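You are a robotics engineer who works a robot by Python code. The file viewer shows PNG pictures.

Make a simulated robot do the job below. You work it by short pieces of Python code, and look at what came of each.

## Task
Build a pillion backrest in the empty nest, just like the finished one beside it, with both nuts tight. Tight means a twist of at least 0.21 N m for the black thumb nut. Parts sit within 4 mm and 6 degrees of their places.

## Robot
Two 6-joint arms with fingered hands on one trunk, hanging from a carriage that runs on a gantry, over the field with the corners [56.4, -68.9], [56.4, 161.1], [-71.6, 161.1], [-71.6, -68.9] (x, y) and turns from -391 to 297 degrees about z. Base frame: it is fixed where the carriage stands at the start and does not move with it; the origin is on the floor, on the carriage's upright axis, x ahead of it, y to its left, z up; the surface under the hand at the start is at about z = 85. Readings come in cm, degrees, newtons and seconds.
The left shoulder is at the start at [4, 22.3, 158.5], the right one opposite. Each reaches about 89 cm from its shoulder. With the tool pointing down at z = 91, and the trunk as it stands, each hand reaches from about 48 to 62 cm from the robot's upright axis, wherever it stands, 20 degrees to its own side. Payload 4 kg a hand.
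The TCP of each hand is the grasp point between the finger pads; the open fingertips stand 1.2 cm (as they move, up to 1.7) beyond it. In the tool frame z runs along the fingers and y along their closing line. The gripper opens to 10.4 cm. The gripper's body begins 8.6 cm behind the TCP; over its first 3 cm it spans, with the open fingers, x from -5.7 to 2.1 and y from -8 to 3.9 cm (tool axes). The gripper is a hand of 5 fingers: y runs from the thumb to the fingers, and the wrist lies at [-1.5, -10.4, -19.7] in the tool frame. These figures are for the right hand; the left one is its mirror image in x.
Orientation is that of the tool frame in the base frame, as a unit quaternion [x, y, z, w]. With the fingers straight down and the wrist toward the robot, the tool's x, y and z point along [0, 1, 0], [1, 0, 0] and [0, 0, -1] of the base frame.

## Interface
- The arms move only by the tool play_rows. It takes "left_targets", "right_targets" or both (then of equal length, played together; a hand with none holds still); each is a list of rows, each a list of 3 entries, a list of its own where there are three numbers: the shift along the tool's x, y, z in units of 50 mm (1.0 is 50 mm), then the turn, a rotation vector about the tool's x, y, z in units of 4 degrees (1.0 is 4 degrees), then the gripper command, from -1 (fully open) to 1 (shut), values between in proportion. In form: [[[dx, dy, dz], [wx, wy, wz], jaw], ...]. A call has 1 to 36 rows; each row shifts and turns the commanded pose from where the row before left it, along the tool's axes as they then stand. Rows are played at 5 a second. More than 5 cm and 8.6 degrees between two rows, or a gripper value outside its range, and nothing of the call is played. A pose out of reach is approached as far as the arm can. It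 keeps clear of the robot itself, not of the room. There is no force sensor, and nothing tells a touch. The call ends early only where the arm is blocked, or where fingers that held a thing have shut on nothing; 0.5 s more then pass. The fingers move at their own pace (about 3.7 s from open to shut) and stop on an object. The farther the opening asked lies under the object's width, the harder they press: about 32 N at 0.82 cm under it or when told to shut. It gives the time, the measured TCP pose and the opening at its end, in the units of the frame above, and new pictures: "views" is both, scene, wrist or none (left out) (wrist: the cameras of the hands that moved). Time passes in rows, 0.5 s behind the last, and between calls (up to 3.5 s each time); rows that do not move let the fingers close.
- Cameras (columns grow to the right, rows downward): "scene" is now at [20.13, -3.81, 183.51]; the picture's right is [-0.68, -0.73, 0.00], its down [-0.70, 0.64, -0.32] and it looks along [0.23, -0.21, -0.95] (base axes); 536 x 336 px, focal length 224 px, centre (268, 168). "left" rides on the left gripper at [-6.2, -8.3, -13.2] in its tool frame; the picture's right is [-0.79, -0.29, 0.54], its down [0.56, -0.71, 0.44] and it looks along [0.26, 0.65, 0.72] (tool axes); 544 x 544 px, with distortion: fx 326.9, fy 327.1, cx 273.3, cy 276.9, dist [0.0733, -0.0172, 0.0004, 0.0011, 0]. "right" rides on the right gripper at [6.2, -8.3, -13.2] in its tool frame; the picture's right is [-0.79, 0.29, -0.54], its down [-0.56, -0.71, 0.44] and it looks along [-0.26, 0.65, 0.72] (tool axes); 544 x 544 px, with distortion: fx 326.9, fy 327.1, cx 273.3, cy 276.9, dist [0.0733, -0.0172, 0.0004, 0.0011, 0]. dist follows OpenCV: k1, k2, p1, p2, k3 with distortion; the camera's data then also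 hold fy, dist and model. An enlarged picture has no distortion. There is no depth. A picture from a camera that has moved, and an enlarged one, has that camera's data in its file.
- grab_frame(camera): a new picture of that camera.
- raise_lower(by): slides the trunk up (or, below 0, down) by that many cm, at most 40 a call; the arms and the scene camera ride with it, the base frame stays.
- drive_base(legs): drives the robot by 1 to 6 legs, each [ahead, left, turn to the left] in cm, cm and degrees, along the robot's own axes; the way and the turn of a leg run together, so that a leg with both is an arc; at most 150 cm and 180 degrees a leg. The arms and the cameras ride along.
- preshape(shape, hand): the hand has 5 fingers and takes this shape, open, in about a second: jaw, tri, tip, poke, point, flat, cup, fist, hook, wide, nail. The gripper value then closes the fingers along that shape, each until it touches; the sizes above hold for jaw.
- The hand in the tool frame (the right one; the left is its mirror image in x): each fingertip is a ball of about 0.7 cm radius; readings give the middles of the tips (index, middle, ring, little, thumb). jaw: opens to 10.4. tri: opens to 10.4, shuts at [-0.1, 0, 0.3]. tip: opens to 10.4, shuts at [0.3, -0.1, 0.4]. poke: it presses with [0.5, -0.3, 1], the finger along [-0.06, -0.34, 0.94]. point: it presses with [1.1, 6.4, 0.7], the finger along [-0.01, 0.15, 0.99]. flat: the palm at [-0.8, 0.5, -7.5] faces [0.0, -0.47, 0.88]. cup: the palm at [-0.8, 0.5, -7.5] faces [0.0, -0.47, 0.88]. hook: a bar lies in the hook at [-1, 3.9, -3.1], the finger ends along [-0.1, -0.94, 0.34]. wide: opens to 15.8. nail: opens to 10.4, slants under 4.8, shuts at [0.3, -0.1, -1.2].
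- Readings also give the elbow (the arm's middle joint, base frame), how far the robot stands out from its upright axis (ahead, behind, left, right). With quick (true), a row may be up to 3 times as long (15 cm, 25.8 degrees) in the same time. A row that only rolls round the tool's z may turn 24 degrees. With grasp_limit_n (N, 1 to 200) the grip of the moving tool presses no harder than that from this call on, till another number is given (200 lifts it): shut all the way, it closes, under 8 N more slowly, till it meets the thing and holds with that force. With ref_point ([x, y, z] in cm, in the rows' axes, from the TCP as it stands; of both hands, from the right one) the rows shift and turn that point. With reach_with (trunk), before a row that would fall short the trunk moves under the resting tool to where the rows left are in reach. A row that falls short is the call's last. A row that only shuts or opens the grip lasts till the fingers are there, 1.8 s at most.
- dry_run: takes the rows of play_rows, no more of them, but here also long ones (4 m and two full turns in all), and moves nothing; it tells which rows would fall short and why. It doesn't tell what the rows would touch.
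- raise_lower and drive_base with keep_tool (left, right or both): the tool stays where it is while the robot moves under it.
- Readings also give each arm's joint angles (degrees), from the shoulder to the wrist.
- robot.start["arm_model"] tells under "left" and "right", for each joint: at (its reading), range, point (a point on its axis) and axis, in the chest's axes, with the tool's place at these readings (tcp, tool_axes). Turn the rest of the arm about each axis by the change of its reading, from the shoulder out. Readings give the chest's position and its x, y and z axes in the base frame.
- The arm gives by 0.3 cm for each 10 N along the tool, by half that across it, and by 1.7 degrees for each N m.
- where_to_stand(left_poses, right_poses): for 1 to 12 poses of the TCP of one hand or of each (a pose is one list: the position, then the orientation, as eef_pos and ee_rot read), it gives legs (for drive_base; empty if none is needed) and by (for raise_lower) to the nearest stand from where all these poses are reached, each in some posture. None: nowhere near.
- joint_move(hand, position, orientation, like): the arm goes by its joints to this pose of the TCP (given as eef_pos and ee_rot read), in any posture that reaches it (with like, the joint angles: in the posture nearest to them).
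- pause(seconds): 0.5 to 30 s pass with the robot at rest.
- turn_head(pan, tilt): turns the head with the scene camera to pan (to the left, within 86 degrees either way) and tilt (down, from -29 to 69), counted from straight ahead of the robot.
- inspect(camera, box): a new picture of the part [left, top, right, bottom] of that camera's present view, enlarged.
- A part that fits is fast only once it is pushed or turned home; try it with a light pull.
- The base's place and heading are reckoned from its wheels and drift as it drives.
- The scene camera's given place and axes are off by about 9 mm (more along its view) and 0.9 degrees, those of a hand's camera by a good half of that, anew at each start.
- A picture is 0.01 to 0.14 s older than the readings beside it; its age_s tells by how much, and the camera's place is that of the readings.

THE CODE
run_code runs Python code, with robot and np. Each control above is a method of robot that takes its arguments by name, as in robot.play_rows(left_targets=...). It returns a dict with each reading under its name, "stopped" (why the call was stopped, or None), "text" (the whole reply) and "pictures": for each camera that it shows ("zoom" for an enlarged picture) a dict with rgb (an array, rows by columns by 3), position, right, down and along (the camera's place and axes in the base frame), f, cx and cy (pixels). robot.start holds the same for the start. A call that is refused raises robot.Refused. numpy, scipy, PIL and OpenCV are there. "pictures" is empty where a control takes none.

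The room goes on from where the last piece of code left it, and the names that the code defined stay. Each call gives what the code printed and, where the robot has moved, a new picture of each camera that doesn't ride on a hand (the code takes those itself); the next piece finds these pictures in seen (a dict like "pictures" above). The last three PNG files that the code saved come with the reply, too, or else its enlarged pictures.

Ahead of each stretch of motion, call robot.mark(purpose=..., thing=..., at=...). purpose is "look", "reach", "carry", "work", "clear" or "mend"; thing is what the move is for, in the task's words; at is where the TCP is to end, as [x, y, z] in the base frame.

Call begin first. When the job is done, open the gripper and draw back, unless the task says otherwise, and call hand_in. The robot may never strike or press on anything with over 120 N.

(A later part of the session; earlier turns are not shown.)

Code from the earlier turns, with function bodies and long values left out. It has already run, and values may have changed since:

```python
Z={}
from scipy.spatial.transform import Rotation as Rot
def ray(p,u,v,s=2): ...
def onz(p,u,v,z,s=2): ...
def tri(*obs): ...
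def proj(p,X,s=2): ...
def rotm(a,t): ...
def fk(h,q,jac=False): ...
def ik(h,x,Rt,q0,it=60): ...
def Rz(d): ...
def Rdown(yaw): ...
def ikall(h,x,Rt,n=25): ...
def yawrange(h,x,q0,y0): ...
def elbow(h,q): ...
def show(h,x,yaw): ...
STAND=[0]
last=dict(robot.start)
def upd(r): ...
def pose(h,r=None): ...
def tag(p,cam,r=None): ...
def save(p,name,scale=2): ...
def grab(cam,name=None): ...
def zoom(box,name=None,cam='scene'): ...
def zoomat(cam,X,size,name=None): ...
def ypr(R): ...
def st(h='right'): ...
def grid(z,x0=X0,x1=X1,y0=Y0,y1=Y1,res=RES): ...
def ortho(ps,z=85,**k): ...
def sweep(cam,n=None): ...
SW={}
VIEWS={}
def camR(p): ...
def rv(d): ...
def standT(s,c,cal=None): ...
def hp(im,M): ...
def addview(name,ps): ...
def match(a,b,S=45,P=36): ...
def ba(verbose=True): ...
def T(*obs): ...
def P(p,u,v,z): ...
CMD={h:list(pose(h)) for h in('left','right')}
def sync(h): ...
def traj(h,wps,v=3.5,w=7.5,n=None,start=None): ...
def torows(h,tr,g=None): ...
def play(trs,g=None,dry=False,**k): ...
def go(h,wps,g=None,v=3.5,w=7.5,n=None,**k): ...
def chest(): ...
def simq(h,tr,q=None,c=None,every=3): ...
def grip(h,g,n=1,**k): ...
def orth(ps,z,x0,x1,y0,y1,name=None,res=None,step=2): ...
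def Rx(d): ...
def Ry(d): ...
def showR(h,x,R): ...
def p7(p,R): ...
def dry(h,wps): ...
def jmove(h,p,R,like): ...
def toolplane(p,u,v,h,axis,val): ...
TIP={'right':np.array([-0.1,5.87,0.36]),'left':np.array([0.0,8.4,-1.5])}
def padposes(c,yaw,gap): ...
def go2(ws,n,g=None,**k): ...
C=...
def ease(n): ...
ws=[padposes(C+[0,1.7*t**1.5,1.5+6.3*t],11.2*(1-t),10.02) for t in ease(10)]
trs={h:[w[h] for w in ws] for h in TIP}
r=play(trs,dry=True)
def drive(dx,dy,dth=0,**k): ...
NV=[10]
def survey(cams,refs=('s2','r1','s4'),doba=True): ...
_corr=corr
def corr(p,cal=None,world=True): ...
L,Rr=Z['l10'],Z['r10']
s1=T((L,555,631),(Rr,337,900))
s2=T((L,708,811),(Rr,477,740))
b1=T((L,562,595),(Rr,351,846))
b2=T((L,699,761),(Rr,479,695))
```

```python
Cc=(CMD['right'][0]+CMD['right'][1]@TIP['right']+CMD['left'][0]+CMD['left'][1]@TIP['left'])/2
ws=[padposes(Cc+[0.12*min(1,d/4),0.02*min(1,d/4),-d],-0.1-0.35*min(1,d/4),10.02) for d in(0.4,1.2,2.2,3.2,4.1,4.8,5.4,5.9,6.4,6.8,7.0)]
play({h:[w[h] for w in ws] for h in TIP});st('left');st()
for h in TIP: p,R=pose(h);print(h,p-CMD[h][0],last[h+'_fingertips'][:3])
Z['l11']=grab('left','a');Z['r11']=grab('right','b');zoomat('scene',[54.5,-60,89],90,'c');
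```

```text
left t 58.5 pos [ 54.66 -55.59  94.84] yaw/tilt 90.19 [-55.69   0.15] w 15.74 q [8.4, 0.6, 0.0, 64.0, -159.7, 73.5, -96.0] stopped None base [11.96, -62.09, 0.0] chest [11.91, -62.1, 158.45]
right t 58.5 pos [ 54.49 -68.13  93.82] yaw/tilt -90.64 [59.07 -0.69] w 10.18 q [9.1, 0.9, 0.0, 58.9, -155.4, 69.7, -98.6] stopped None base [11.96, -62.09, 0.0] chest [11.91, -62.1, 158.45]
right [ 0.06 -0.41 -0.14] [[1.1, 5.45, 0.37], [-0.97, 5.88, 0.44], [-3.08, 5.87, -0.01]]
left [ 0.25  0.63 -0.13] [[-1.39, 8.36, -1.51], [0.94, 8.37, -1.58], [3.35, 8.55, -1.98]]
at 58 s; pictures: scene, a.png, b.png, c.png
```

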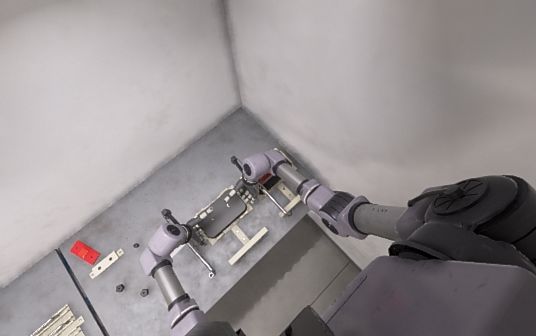

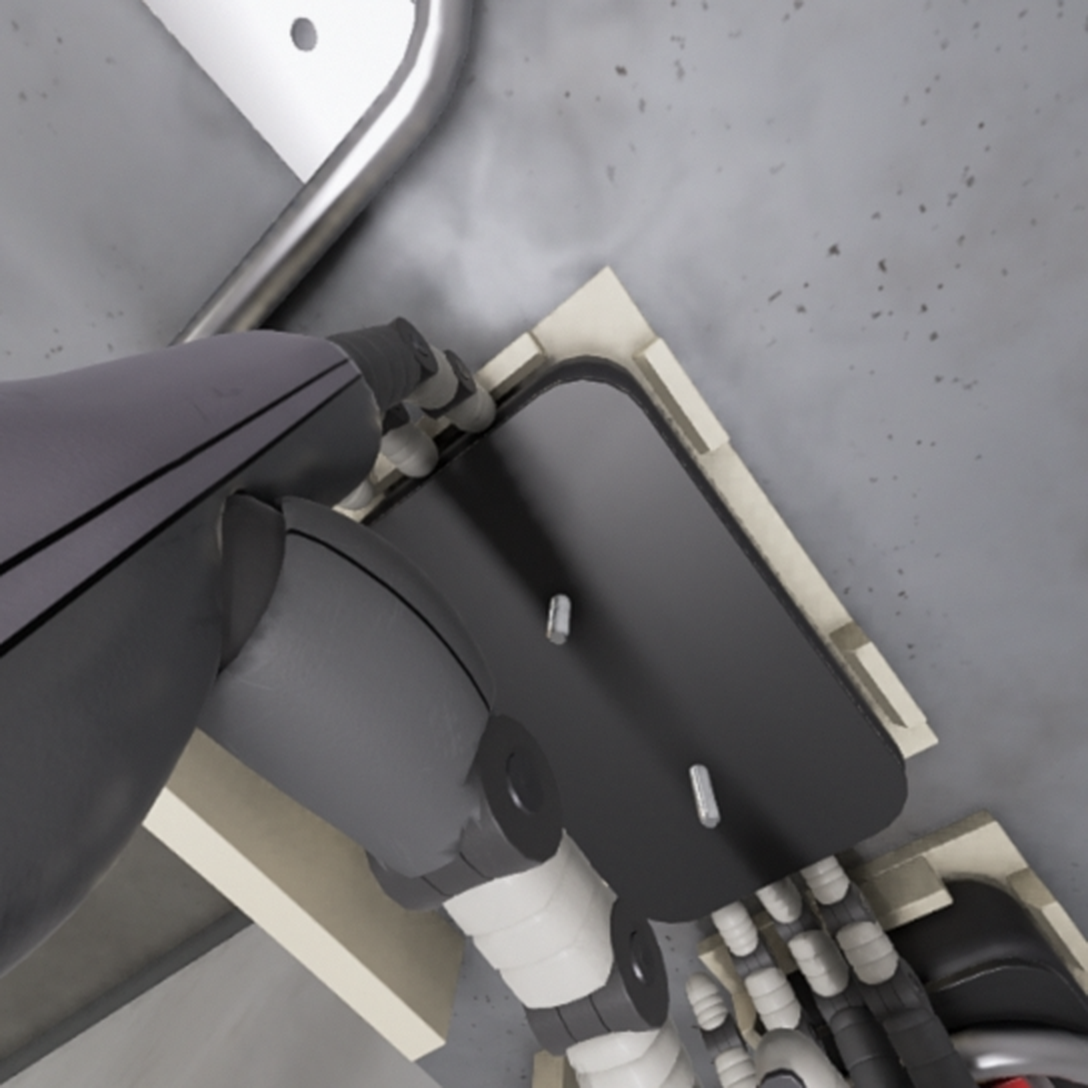

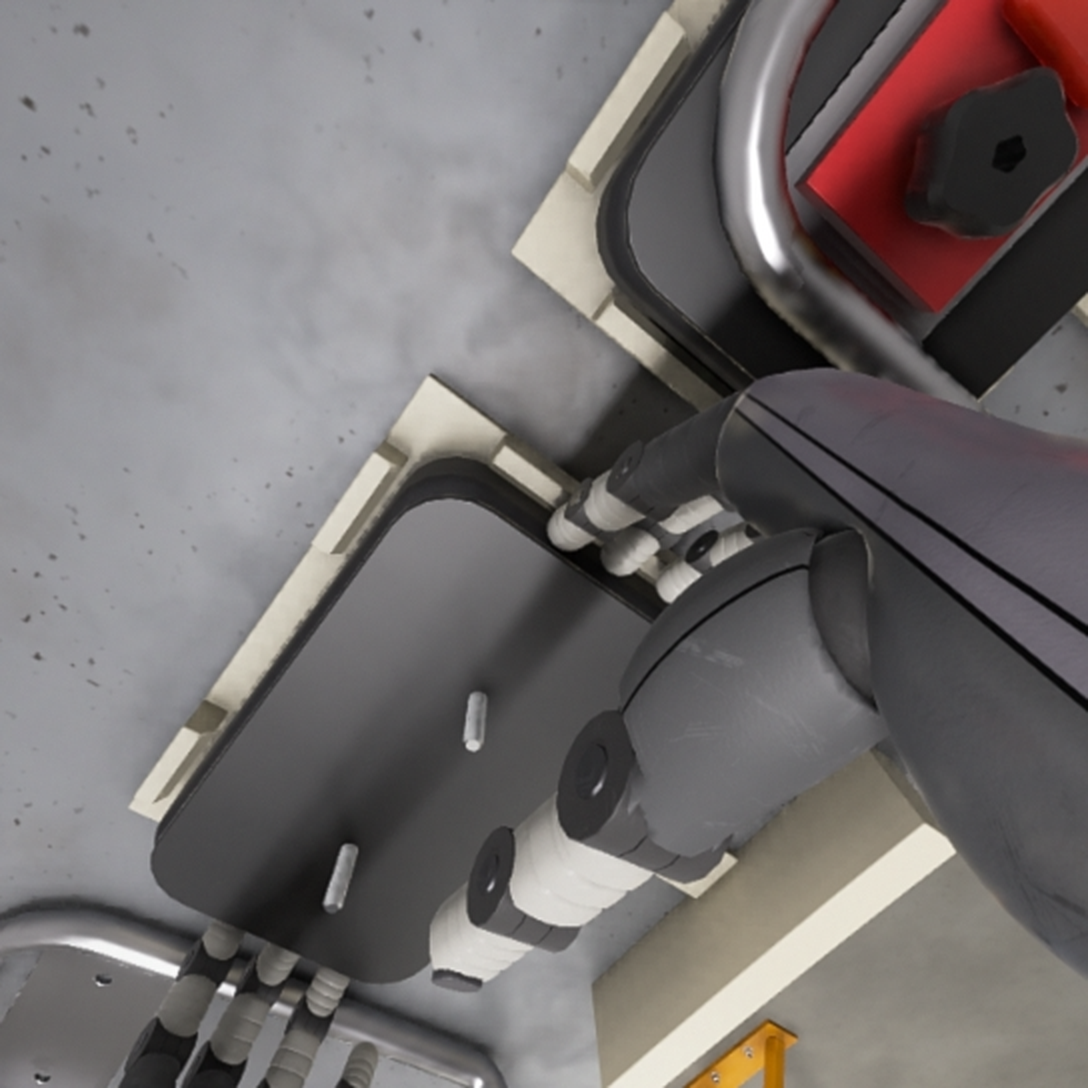

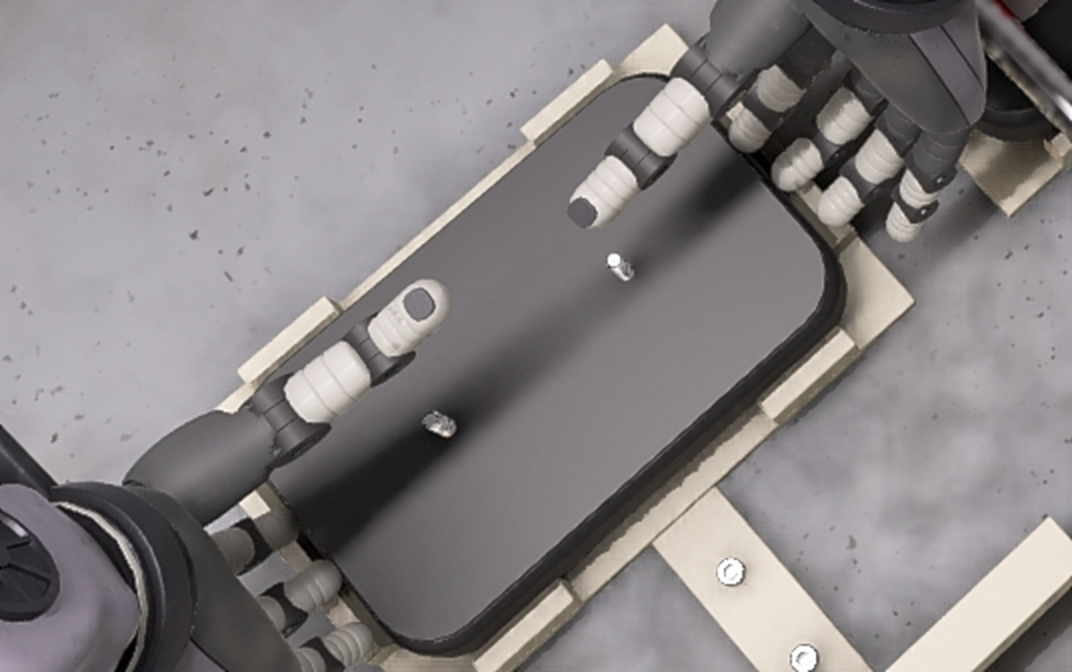

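```python
L,Rr=Z['l11'],Z['r11']
print(T((L,557,637),(Rr,331,907)),T((L,710,821),(Rr,472,745)))
print('holes',T((Z['b'],221,287),(Z['r0'],245,476),(Z['r5'] if 'r5' in Z else Z['rb'],28,800)),T((Z['b'],346,169),(Z['rb'],471,1057),(Z['l10'],376,93),(Z['l11'],304,34)))
print('ends',T((Z['b'],510,590),(Z['r1'],403,874),(Z['l5'],793,986),(Z['r8'],1069,395)),T((Z['b'],757,336),(Z['r0'],283,787),(Z['r1'],618,966),(Z['r10'],491,1061)))
orth(Z['b'],85.9,34,66,-48,-22,'a',res=0.03)
print('hole d',np.linalg.norm(P(Z['rb'],446,1050,85.3)-P(Z['rb'],495,1063,85.3)))
print('stud d',np.linalg.norm(P(Z['bl4'],973,95,91)-P(Z['bl4'],1041,108,91)),np.linalg.norm(P(Z['bl4'],981,115,91.1)-P(Z['bl4'],1026,121,91.1)))
c0,_=chest()
for h,s in(('right',-1),('left',1)):
  for dx in(38,41):
    for dz in(-72.3,-67.5,-62):
        print(h,dx,dz,*ik(h,np.array([dx-s*0.5,s*7.5,dz]),Rdown(-s*90+4),[10,0,0,60,-140,70,75]))
```

```text
(array([ 54.41, -55.99,  92.11]), np.float64(0.11)) (array([ 54.4 , -64.03,  92.18]), np.float64(0.09))
holes (array([ 57.62, -30.14,  85.36]), np.float64(0.05)) (array([ 58.11, -38.12,  85.48]), np.float64(0.06))
ends (array([ 37.42, -27.97,  92.05]), np.float64(0.04)) (array([ 38.47, -43.  ,  92.02]), np.float64(0.06))
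hole d 0.847238109197792
stud d 0.6113302417407324 0.39963250717429505
right 38 -72.3 [  18.93   -0.1     0.     25.64 -134.61   57.28   56.32] 0
right 38 -67.5 [  10.82    0.28    0.     49.28 -139.64   68.91   67.89] 0
right 38 -62 [   6.65    0.51    0.     66.01 -141.73   78.7    76.1 ] 0
right 41 -72.3 [  33.38   -0.66    0.      2.   -127.4    47.94   44.51] 3.2438521236549085
right 41 -67.5 [  17.39    0.22    0.     39.81 -138.94   66.7    65.88] 0
right 41 -62 [  12.21    0.46    0.     58.79 -141.57   77.42   75.03] 0
left 38 -72.3 [  12.42   -0.      0.     35.38 -133.19   55.41   63.84] 0
left 38 -67.5 [   6.02    0.42    0.     55.28 -138.15   65.29   74.46] 0
left 38 -62 [   2.29    0.74    0.     71.07 -140.7    74.54   82.72] 0
left 41 -72.3 [  20.69   -0.19    0.     22.2  -130.67   52.01   59.45] 0
left 41 -67.5 [  11.9     0.36    0.     47.53 -137.64   63.89   73.08] 0
left 41 -62 [   7.6     0.67    0.     64.66 -140.57   73.72   81.96] 0
at 58 s; pictures: a.png
```

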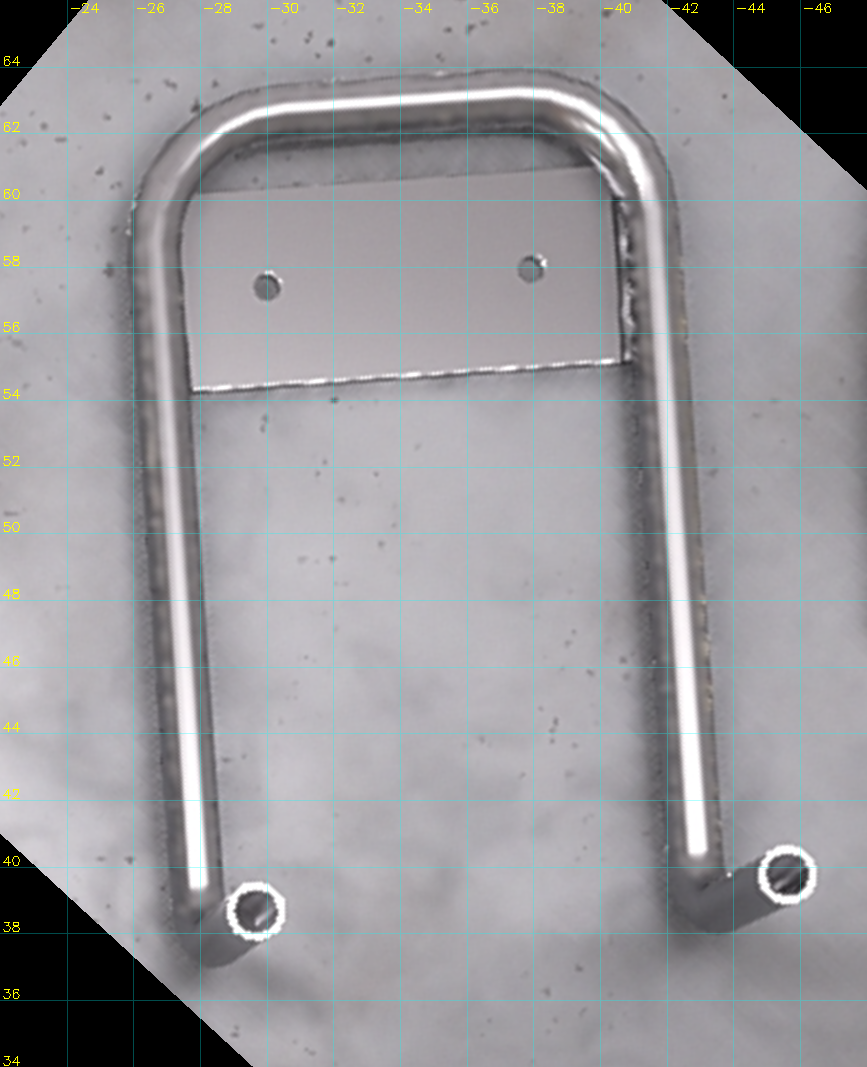

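```python
Cc=(CMD['right'][0]+CMD['right'][1]@TIP['right']+CMD['left'][0]+CMD['left'][1]@TIP['left'])/2
ws=[padposes(Cc+[0,0,dz],-0.45,gp) for dz,gp in((0,10.5),(0.1,11.0),(0.7,11.3),(2.2,11.5),(4.4,11.8),(6.6,12.3),(8.2,12.8),(9,13))]
robot.mark(purpose='clear',thing='backrest pad',at=ws[-1]['right'][0].tolist())
play({h:[w[h] for w in ws] for h in TIP});st('left');st()
for h in TIP: print(pose(h)[0]-CMD[h][0])
Z['l12']=grab('left','a');Z['r12']=grab('right','b')
def hoopposes(c,yaw,gap=7.5,d=8.3):
    return {h:(np.array(c)+Rz(yaw)@np.array([-d,s*gap,0]),Rdown(-s*90+yaw)) for h,s in(('right',-1),('left',1))}
def jtraj(h,p,R,like,n):
    c0,A=chest();q0,e=ik(h,A.T@(CMD[h][0]-c0),A.T@CMD[h][1],last[h+'_joint angles']);q1,e1=ik(h,A.T@(p-c0),A.T@R,like);assert e==0 and e1==0,(e,e1)
    out=[]
    for t in ease(n):
        x,Rt=fk(h,q0+(q1-q0)*t);out.append((c0+A@x,Rot.from_matrix(A@Rt).as_matrix()))
    out[-1]=(np.array(p,float),R);return out
c0,_=chest();A=hoopposes([c0[0]+36+8.3,c0[1],101],3.8,9)
trs={h:jtraj(h,*A[h],[10,0,0,60,-140,70,75],24) for h in A}
for i in range(0,24,3): print(i,[(trs[h][i][0],trs[h][i][0]+trs[h][i][1]@[0,6,0],trs[h][i][0]+trs[h][i][1]@[s*6,5,-2]) for h,s in(('right',-1),('left',1))])
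print([max(np.linalg.norm(r[1])*4 for r in torows(h,trs[h])) for h in trs])
```

```text
left t 61.0 pos [ 54.56 -53.18 103.85] yaw/tilt 89.46 [-56.97   0.51] w 15.73 q [5.3, 5.0, 0.0, 84.1, -155.0, 89.8, -91.1] stopped None base [11.96, -62.09, 0.0] chest [11.92, -62.1, 158.44]
right t 61.0 pos [ 54.65 -70.57 102.89] yaw/tilt -90.57 [60.1  -0.54] w 10.39 q [5.3, 5.0, 0.0, 80.2, -151.9, 86.2, -92.2] stopped None base [11.96, -62.09, 0.0] chest [11.92, -62.1, 158.44]
[ 0.24  0.13 -0.07]
[ 0.12  0.06 -0.12]
0 [(array([ 54.54, -70.69, 102.96]), array([ 54.25, -73.66,  97.75]), array([ 48.24, -74.55,  99.75])), (array([ 54.56, -53.28, 103.95]), array([ 54.32, -50.04,  98.9 ]), array([ 48.31, -49.17, 100.94]))]
3 [(array([ 55.3 , -70.83, 102.79]), array([ 53.22, -73.23,  97.7 ]), array([ 47.64, -72.15, 100.66])), (array([ 55.24, -53.28, 103.66]), array([ 53.18, -50.67,  98.67]), array([ 47.59, -51.89, 101.54]))]
6 [(array([ 55.66, -71.33, 102.39]), array([ 51.99, -72.52,  97.79]), array([ 47.79, -69.72, 101.72])), (array([ 55.48, -52.89, 103.14]), array([ 51.83, -51.61,  98.56]), array([ 47.65, -54.64, 102.35]))]
9 [(array([ 55.4 , -71.99, 101.84]), array([ 50.77, -71.53,  98.06]), array([ 48.64, -67.69, 102.71])), (array([ 55.07, -52.32, 102.47]), array([ 50.49, -52.85,  98.63]), array([ 48.47, -56.91, 103.15]))]
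12 [(array([ 54.52, -72.56, 101.26]), array([ 49.68, -70.32,  98.52]), array([ 49.99, -66.26, 103.46])), (array([ 53.99, -51.86, 101.76]), array([ 49.31, -54.33,  98.92]), array([ 49.82, -58.46, 103.78]))]
15 [(array([ 53.08, -72.84, 100.81]), array([ 48.83, -68.94,  99.15]), array([ 51.55, -65.53, 103.84])), (array([ 52.32, -51.75, 101.15]), array([ 48.41, -55.95,  99.4 ]), array([ 51.36, -59.21, 104.06]))]
18 [(array([ 51.26, -72.69, 100.62]), array([ 48.31, -67.52,  99.9 ]), array([ 52.98, -65.47, 103.77])), (array([ 50.28, -52.16, 100.81]), array([ 47.88, -57.59, 100.03]), array([ 52.71, -59.19, 103.91]))]
21 [(array([ 49.3 , -72.03, 100.81]), array([ 48.12, -66.15, 100.69]), array([ 53.97, -65.95, 103.29])), (array([ 48.15, -53.13, 100.86]), array([ 47.71, -59.11, 100.72]), array([ 53.53, -58.6 , 103.33]))]
[np.float64(7.909789910821687), np.float64(8.31711594798576)]
at 61 s; pictures: scene, a.png, b.png
```

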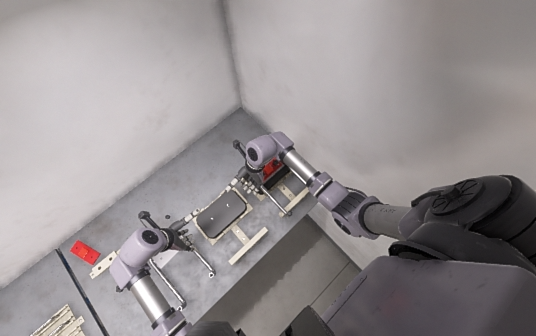

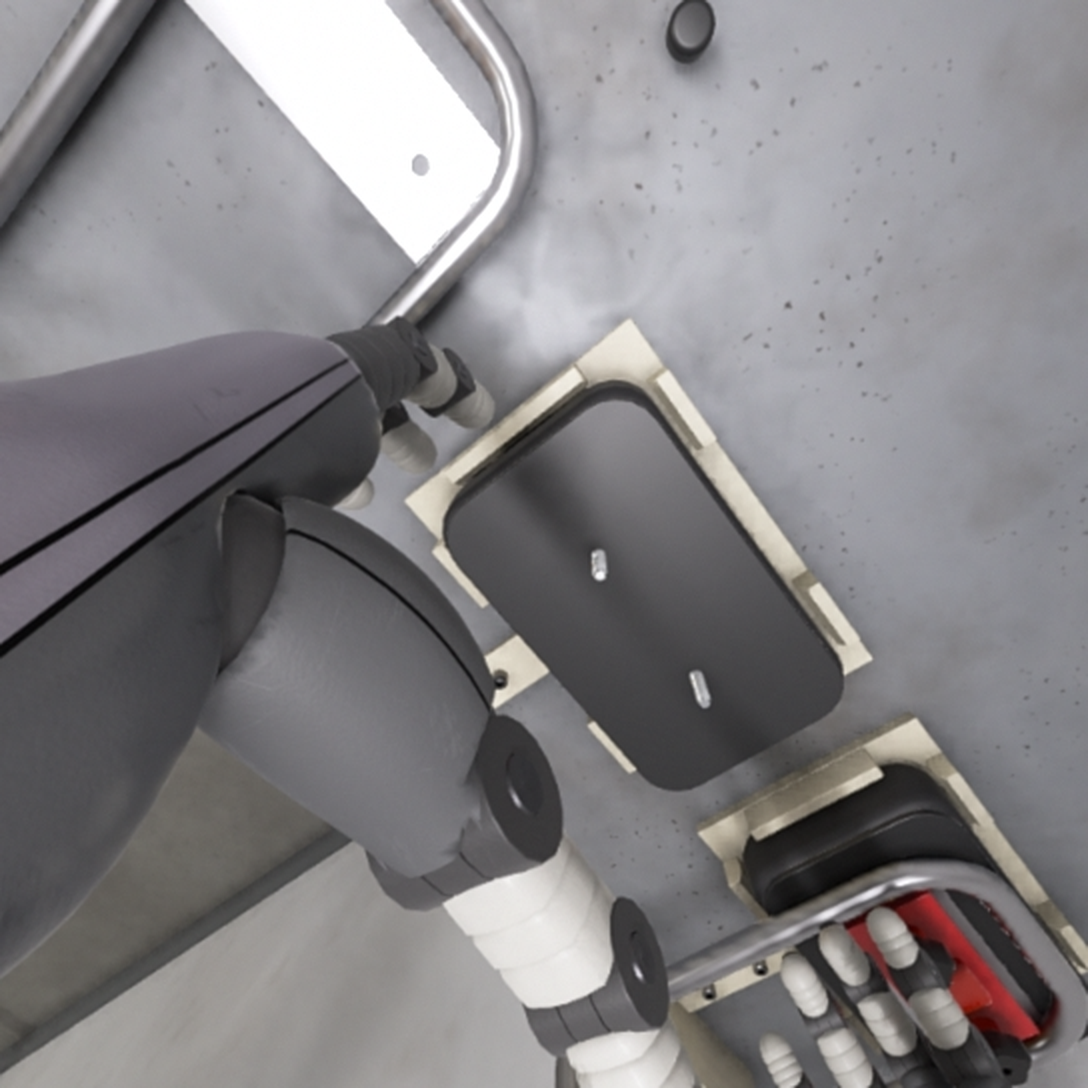

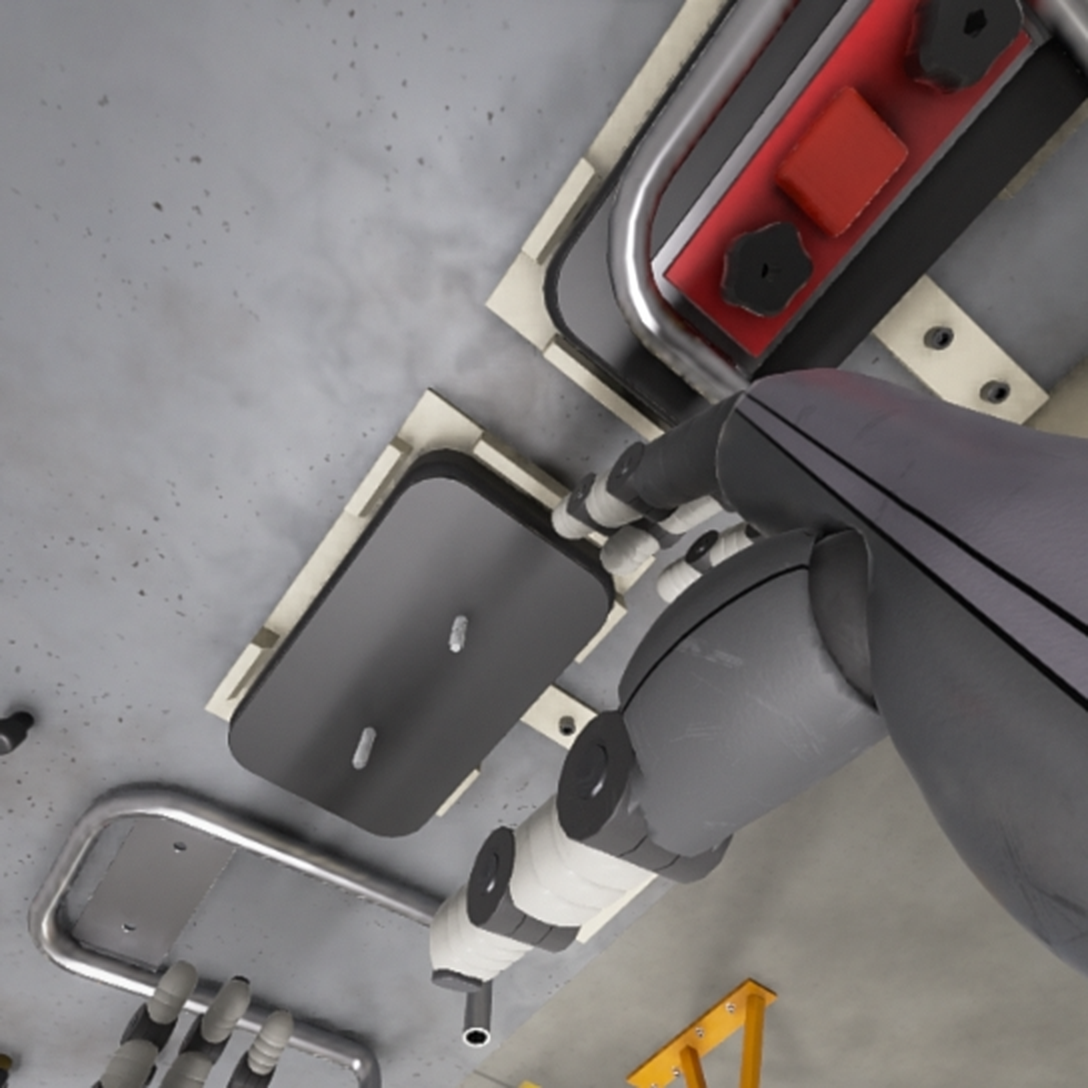

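```python
survey(['left','right'],doba=False)
Z['l12z']=zoomat('left',[54.4,-60,91.5],110,'a');Z['r12z']=zoomat('right',[54.4,-60,91.5],110,'b');Z['s12z']=zoomat('scene',[54.4,-60,91.5],60,'c')
HC=np.array([57.87,-34.13,86.2])
robot.mark(purpose='reach',thing='chrome hoop',at=hoopposes(HC,3.8)['right'][0].tolist())
upd(robot.preshape(shape='jaw',hand='left'))
A=hoopposes([c0[0]+36+8.3,c0[1]+0.55,98],3.8,9.5)
trs={h:jtraj(h,*A[h],[10,0,0,60,-140,70,75],24) for h in A}
gs=np.linspace(-1,0.15,24)
r=play(trs,gs,dry=True)
if r['text'].startswith('every row'):
    play(trs,gs);st('left');st()
    drive(HC[0]-(c0[0]+44.3),HC[1]-(c0[1]+0.55));st('left');st()
    survey(['scene','left','right'])
```

```text
l11 [196, 68, 194]
r11 [187, 85, 169, 146]
every row is in reach
left fingertips at the last pose, as now bent (base frame): [[46.8, -58.3, 97.7], [48.9, -58.6, 97.7], [51.1, -58.7, 98.2], [53.5, -58.1, 100.1], [47.1, -46.4, 97.9]]
right fingertips at the last pose, as now bent (base frame): [[47.2, -65.8, 97.6], [49.3, -65.5, 97.5], [51.4, -65.4, 97.9], [53.8, -65.6, 99.7], [49.1, -77.4, 97.7]]
left t 67.2 pos [ 47.51 -52.44  97.92] yaw/tilt -86.45 [-0.11 -0.12] w 4.25 q [-1.8, 3.6, 0.0, 78.5, -138.3, 77.4, 84.1] stopped None base [11.96, -62.09, 0.0] chest [11.92, -62.09, 158.44]
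right t 67.2 pos [ 48.71 -71.45  97.9 ] yaw/tilt 93.78 [-0.23  0.11] w 4.52 q [2.8, 2.8, 0.0, 73.6, -140.0, 81.9, 78.0] stopped None base [11.96, -62.09, 0.0] chest [11.92, -62.09, 158.44]
left t 69.4 pos [ 49.31 -24.75  97.88] yaw/tilt -86.45 [-0.11 -0.12] w 4.34 q [-1.9, 3.6, 0.0, 78.5, -138.4, 77.4, 84.2] stopped None base [13.65, -34.06, -0.1] chest [13.87, -34.17, 158.43]
right t 69.4 pos [ 50.49 -43.74  97.97] yaw/tilt 93.67 [-0.23 -0.01] w 4.5 q [2.7, 2.8, 0.0, 73.6, -140.0, 81.9, 77.9] stopped None base [13.65, -34.06, -0.1] chest [13.87, -34.17, 158.43]
s12 [705, 338, 716]
l12 [262, 181, 209, 179]
r12 [156, 89, 157, 189, 110]
rms 0.011 zt 85.04 0.03
scene [ 0.76  0.69  0.05  0.73 -0.49  0.02] sd [0.04 0.04 0.11 0.03 0.04 0.05]
left [-0.16  0.37 -0.02 -0.45  0.47  0.14] sd [0.04 0.03 0.05 0.04 0.04 0.04]
right [-0.27 -0.08 -0.79 -0.03  0.34 -0.06] sd [0.03 0.03 0.05 0.03 0.03 0.04]
stand 2 [ 0.01  0.11 -0.02] [0.04 0.06 0.05]
stand 3 [-0.04  0.15 -0.02] [0.07 0.08 0.06]
stand 4 [-0.05  0.16 -0.04] [0.06 0.06 0.06]
view r11 [-0.04  0.04 -0.09  0.04  0.05  0.01]
view s12 [-0.02 -0.01  0.03  0.02  0.01 -0.04]
view l12 [ 0.07 -0.01  0.04  0.09  0.08  0.02]
view r12 [ 0.07 -0.03 -0.05 -0.03  0.02 -0.03]
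at 69 s; pictures: scene, a.png, b.png, c.png
```

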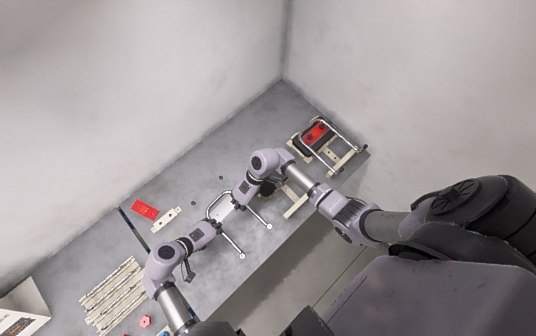

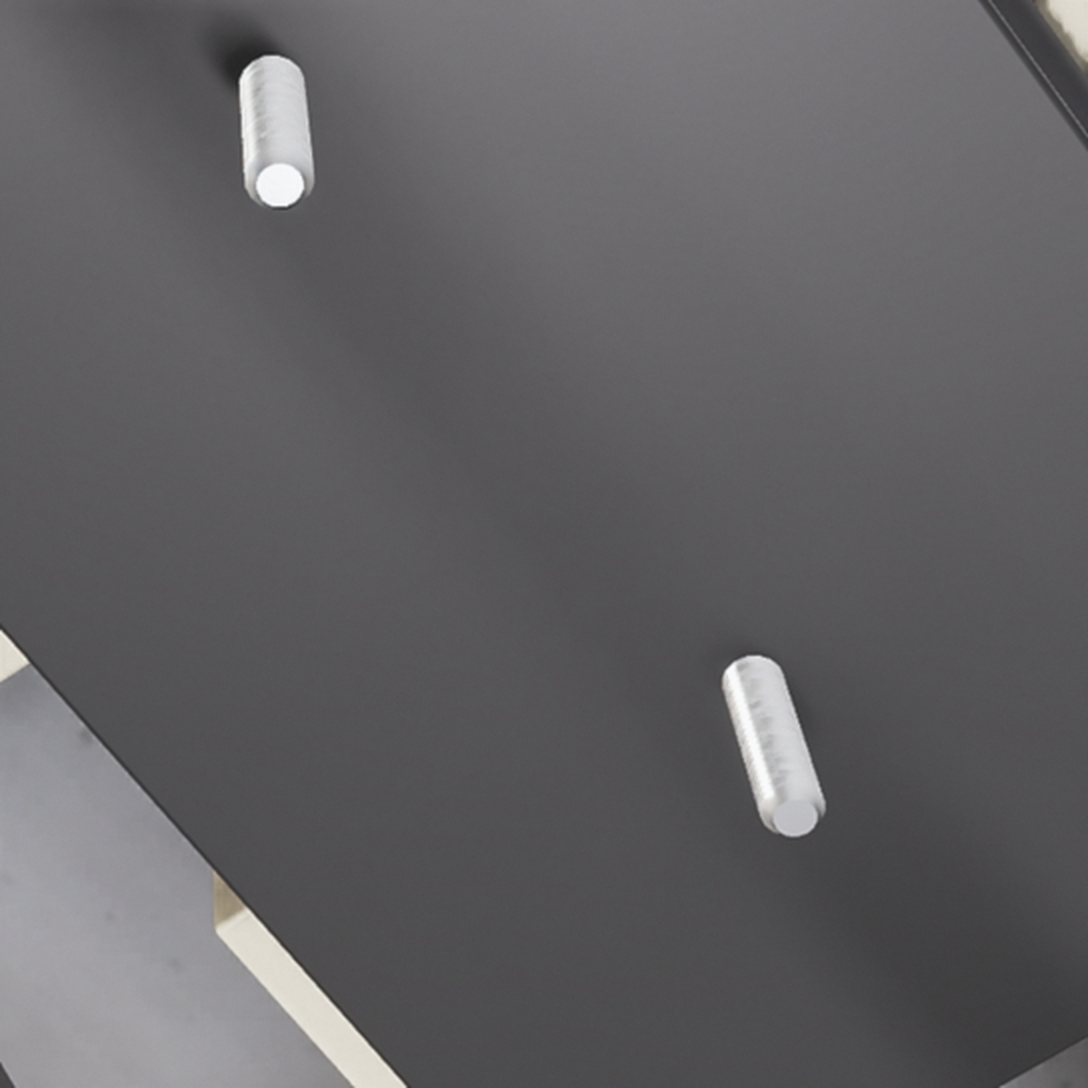

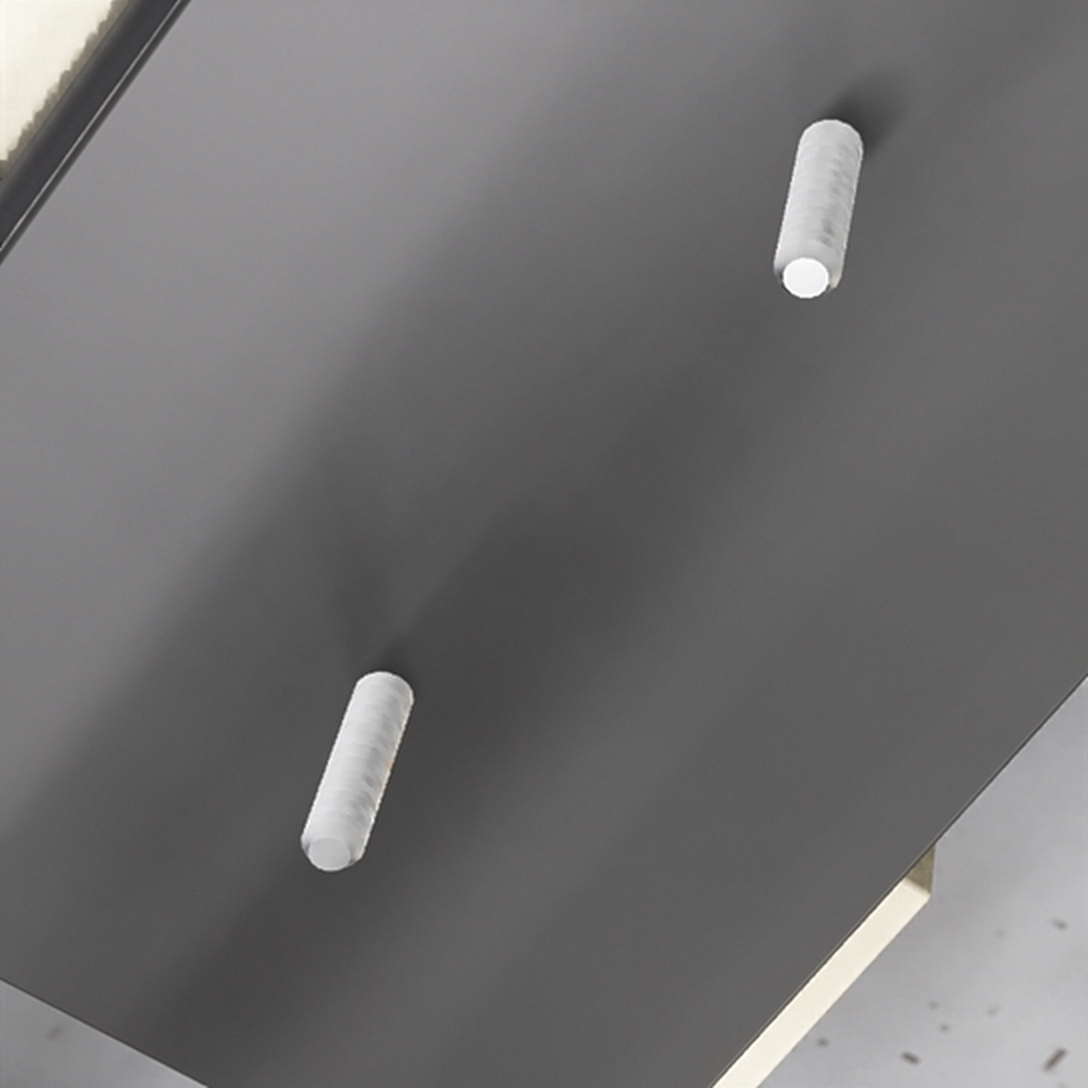

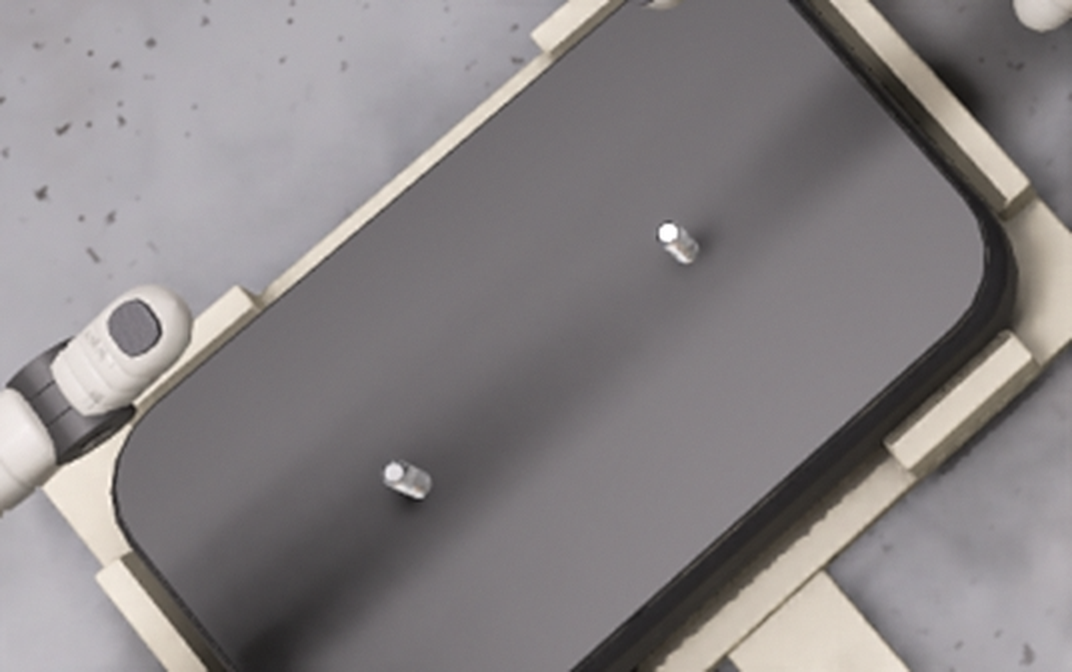

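```python
SL=T((Z['l12z'],280,185),(Z['r12z'],329,854),(Z['s12z'],394,472));SR=T((Z['l12z'],795,818),(Z['r12z'],806,277),(Z['s12z'],668,233));print(SL,SR)
def W2R(X):
    Q,t=standT(STAND[0],last['chest position']);return Q.T@(np.array(X,float)-t)
def R2W(X):
    Q,t=standT(STAND[0],last['chest position']);return Q@np.array(X,float)+t
for h in CMD: print(h,pose(h)[0]-CMD[h][0],last[h+'_fingertips']);sync(h)
H=W2R(HC)
go2([hoopposes([H[0],H[1],90.5],3.8),hoopposes([H[0],H[1],87.3],3.8)],7);st('left');st()
for h in CMD: print(h,pose(h)[0]-CMD[h][0])
Z['l13']=grab('left','a');Z['r13']=grab('right','b');Z['s13']=zoomat('scene',[51,-34.5,88],105,'c')
```

```text
(array([ 54.41, -55.89,  92.22]), np.float64(0.03)) (array([ 54.39, -63.87,  92.22]), np.float64(0.02))
left [ 0.03  0.04 -0.11] [[-0.83, 2.91, 0.38], [0.94, 2.9, 0.33], [2.84, 2.92, 0.0], [4.96, 2.98, -1.14], [-0.01, -3.04, 0.29]]
right [-0.    0.01 -0.02] [[0.75, 2.89, 0.34], [-1.09, 2.88, 0.37], [-2.78, 2.97, 0.0], [-4.94, 3.03, -1.22], [-0.02, -2.88, 0.3]]
left t 72.0 pos [ 49.03 -27.26  87.36] yaw/tilt -86.45 [0. 0.] w 4.34 q [5.8, -0.2, 0.0, 47.3, -135.9, 59.1, 68.2] stopped None base [13.99, -34.18, -0.5] chest [13.65, -34.18, 158.34]
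right t 72.0 pos [ 50.12 -42.29  87.31] yaw/tilt 93.67 [-0.23 -0.01] w 4.5 q [11.1, 0.4, 0.0, 40.5, -137.1, 62.5, 61.7] stopped None base [13.99, -34.18, -0.5] chest [13.65, -34.18, 158.34]
left [-0.11  0.07  0.06]
right [-0.02  0.    0.01]
at 72 s; pictures: scene, a.png, b.png, c.png
```

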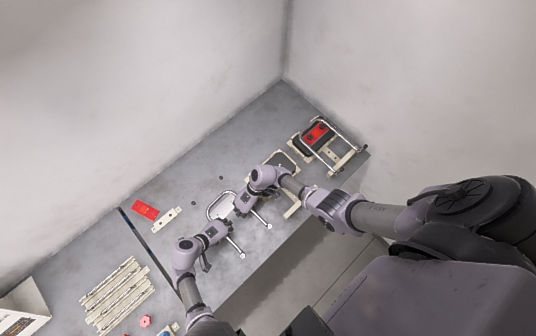

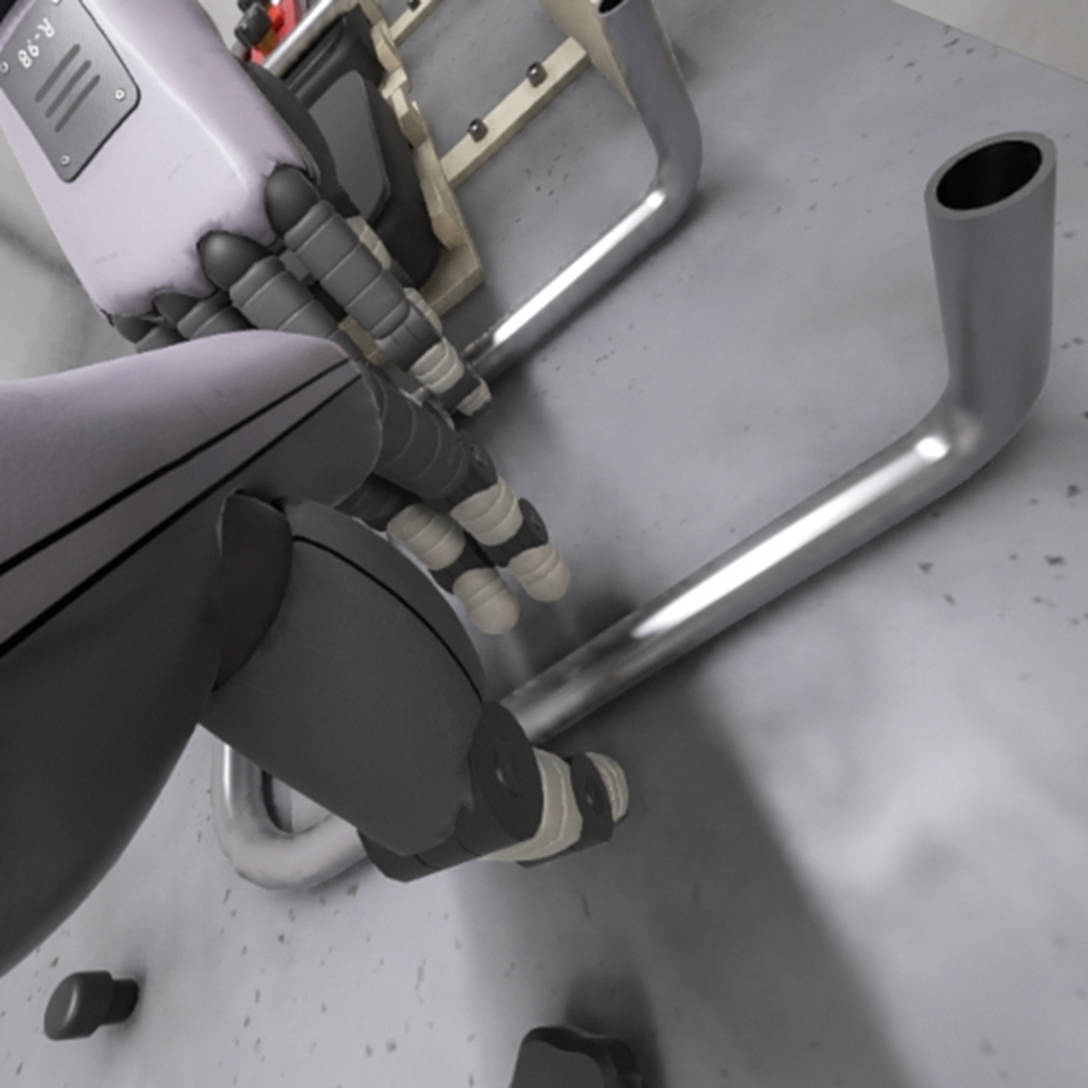

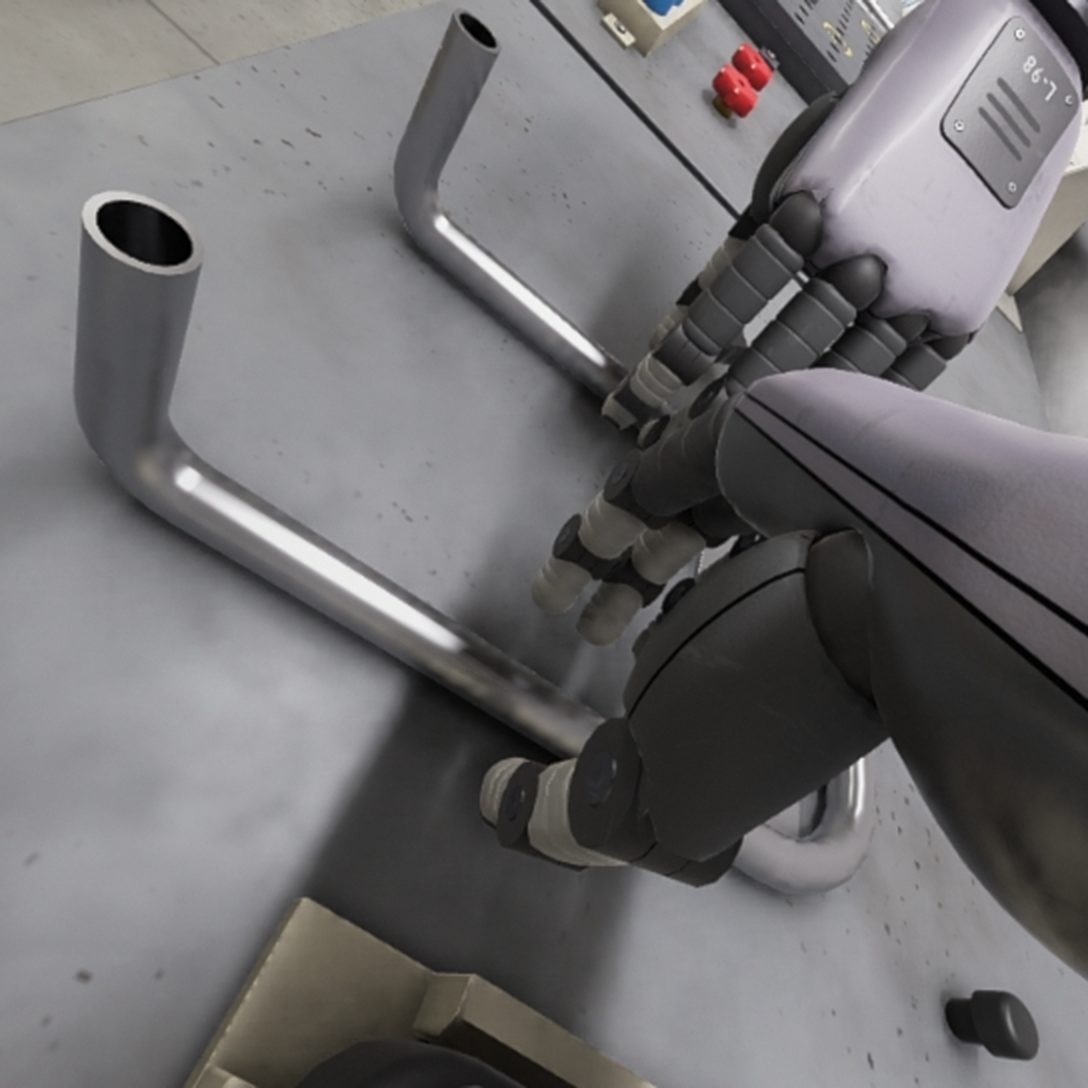

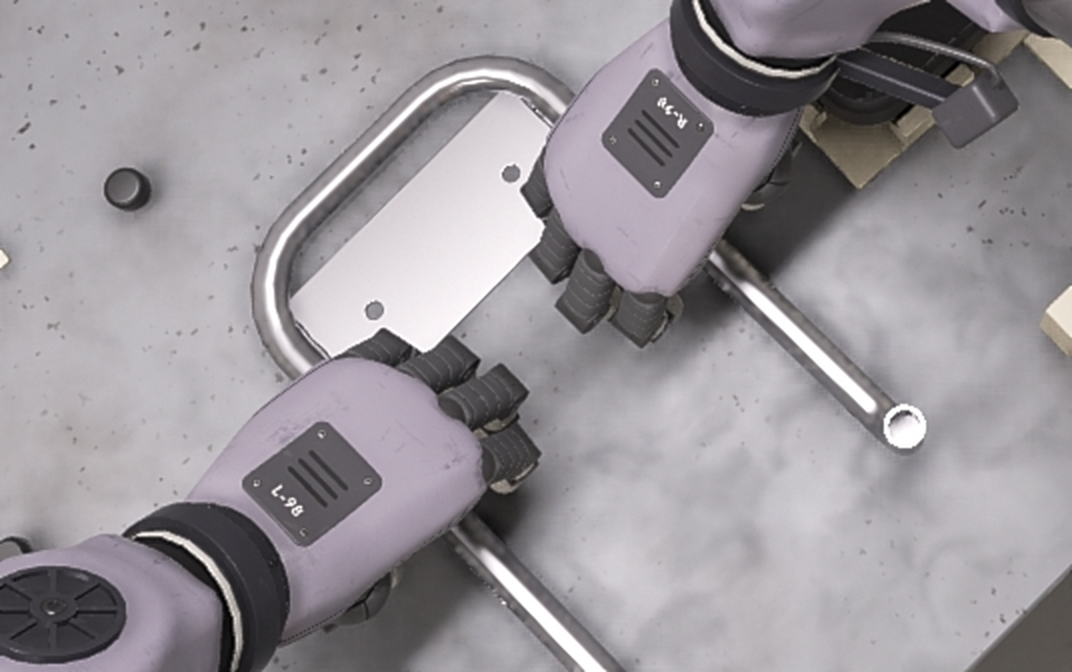

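```python
A1=hoopposes([H[0],H[1],86.6],3.8);A2=hoopposes([H[0],H[1],86.22],3.8)
play({h:[A1[h],A2[h],A2[h],A2[h],A2[h]] for h in A1},[0.3,0.45,1,1,1]);st('left');st()
for h in CMD: print(h,pose(h)[0]-CMD[h][0],last[h+'_fingertips'])
Z['l14']=grab('left','a');Z['r14']=grab('right','b')
```

```text
left t 74.6 pos [ 49.14 -27.21  86.43] yaw/tilt -86.68 [0. 0.] w 1.26 q [7.4, -0.3, 0.0, 42.9, -134.8, 57.1, 65.8] stopped None base [13.99, -34.18, -0.5] chest [13.64, -34.18, 158.35]
right t 74.6 pos [ 50.03 -42.33  86.34] yaw/tilt 93.78 [-0.11 -0.  ] w 1.57 q [13.0, 0.4, 0.0, 35.2, -135.9, 60.2, 58.9] stopped None base [13.99, -34.18, -0.5] chest [13.64, -34.18, 158.35]
left [-0.    0.12  0.21] [[-0.72, 1.22, 0.28], [1.05, 1.22, 0.34], [2.7, 1.13, 0.03], [4.53, 0.94, -1.19], [0.03, -1.18, 0.08]]
right [-0.11 -0.04  0.12] [[0.69, 1.44, 0.33], [-1.05, 1.46, 0.27], [-2.72, 1.5, 0.04], [-4.66, 1.29, -1.22], [-0.04, -1.01, 0.13]]
at 75 s; pictures: scene, a.png, b.png
```

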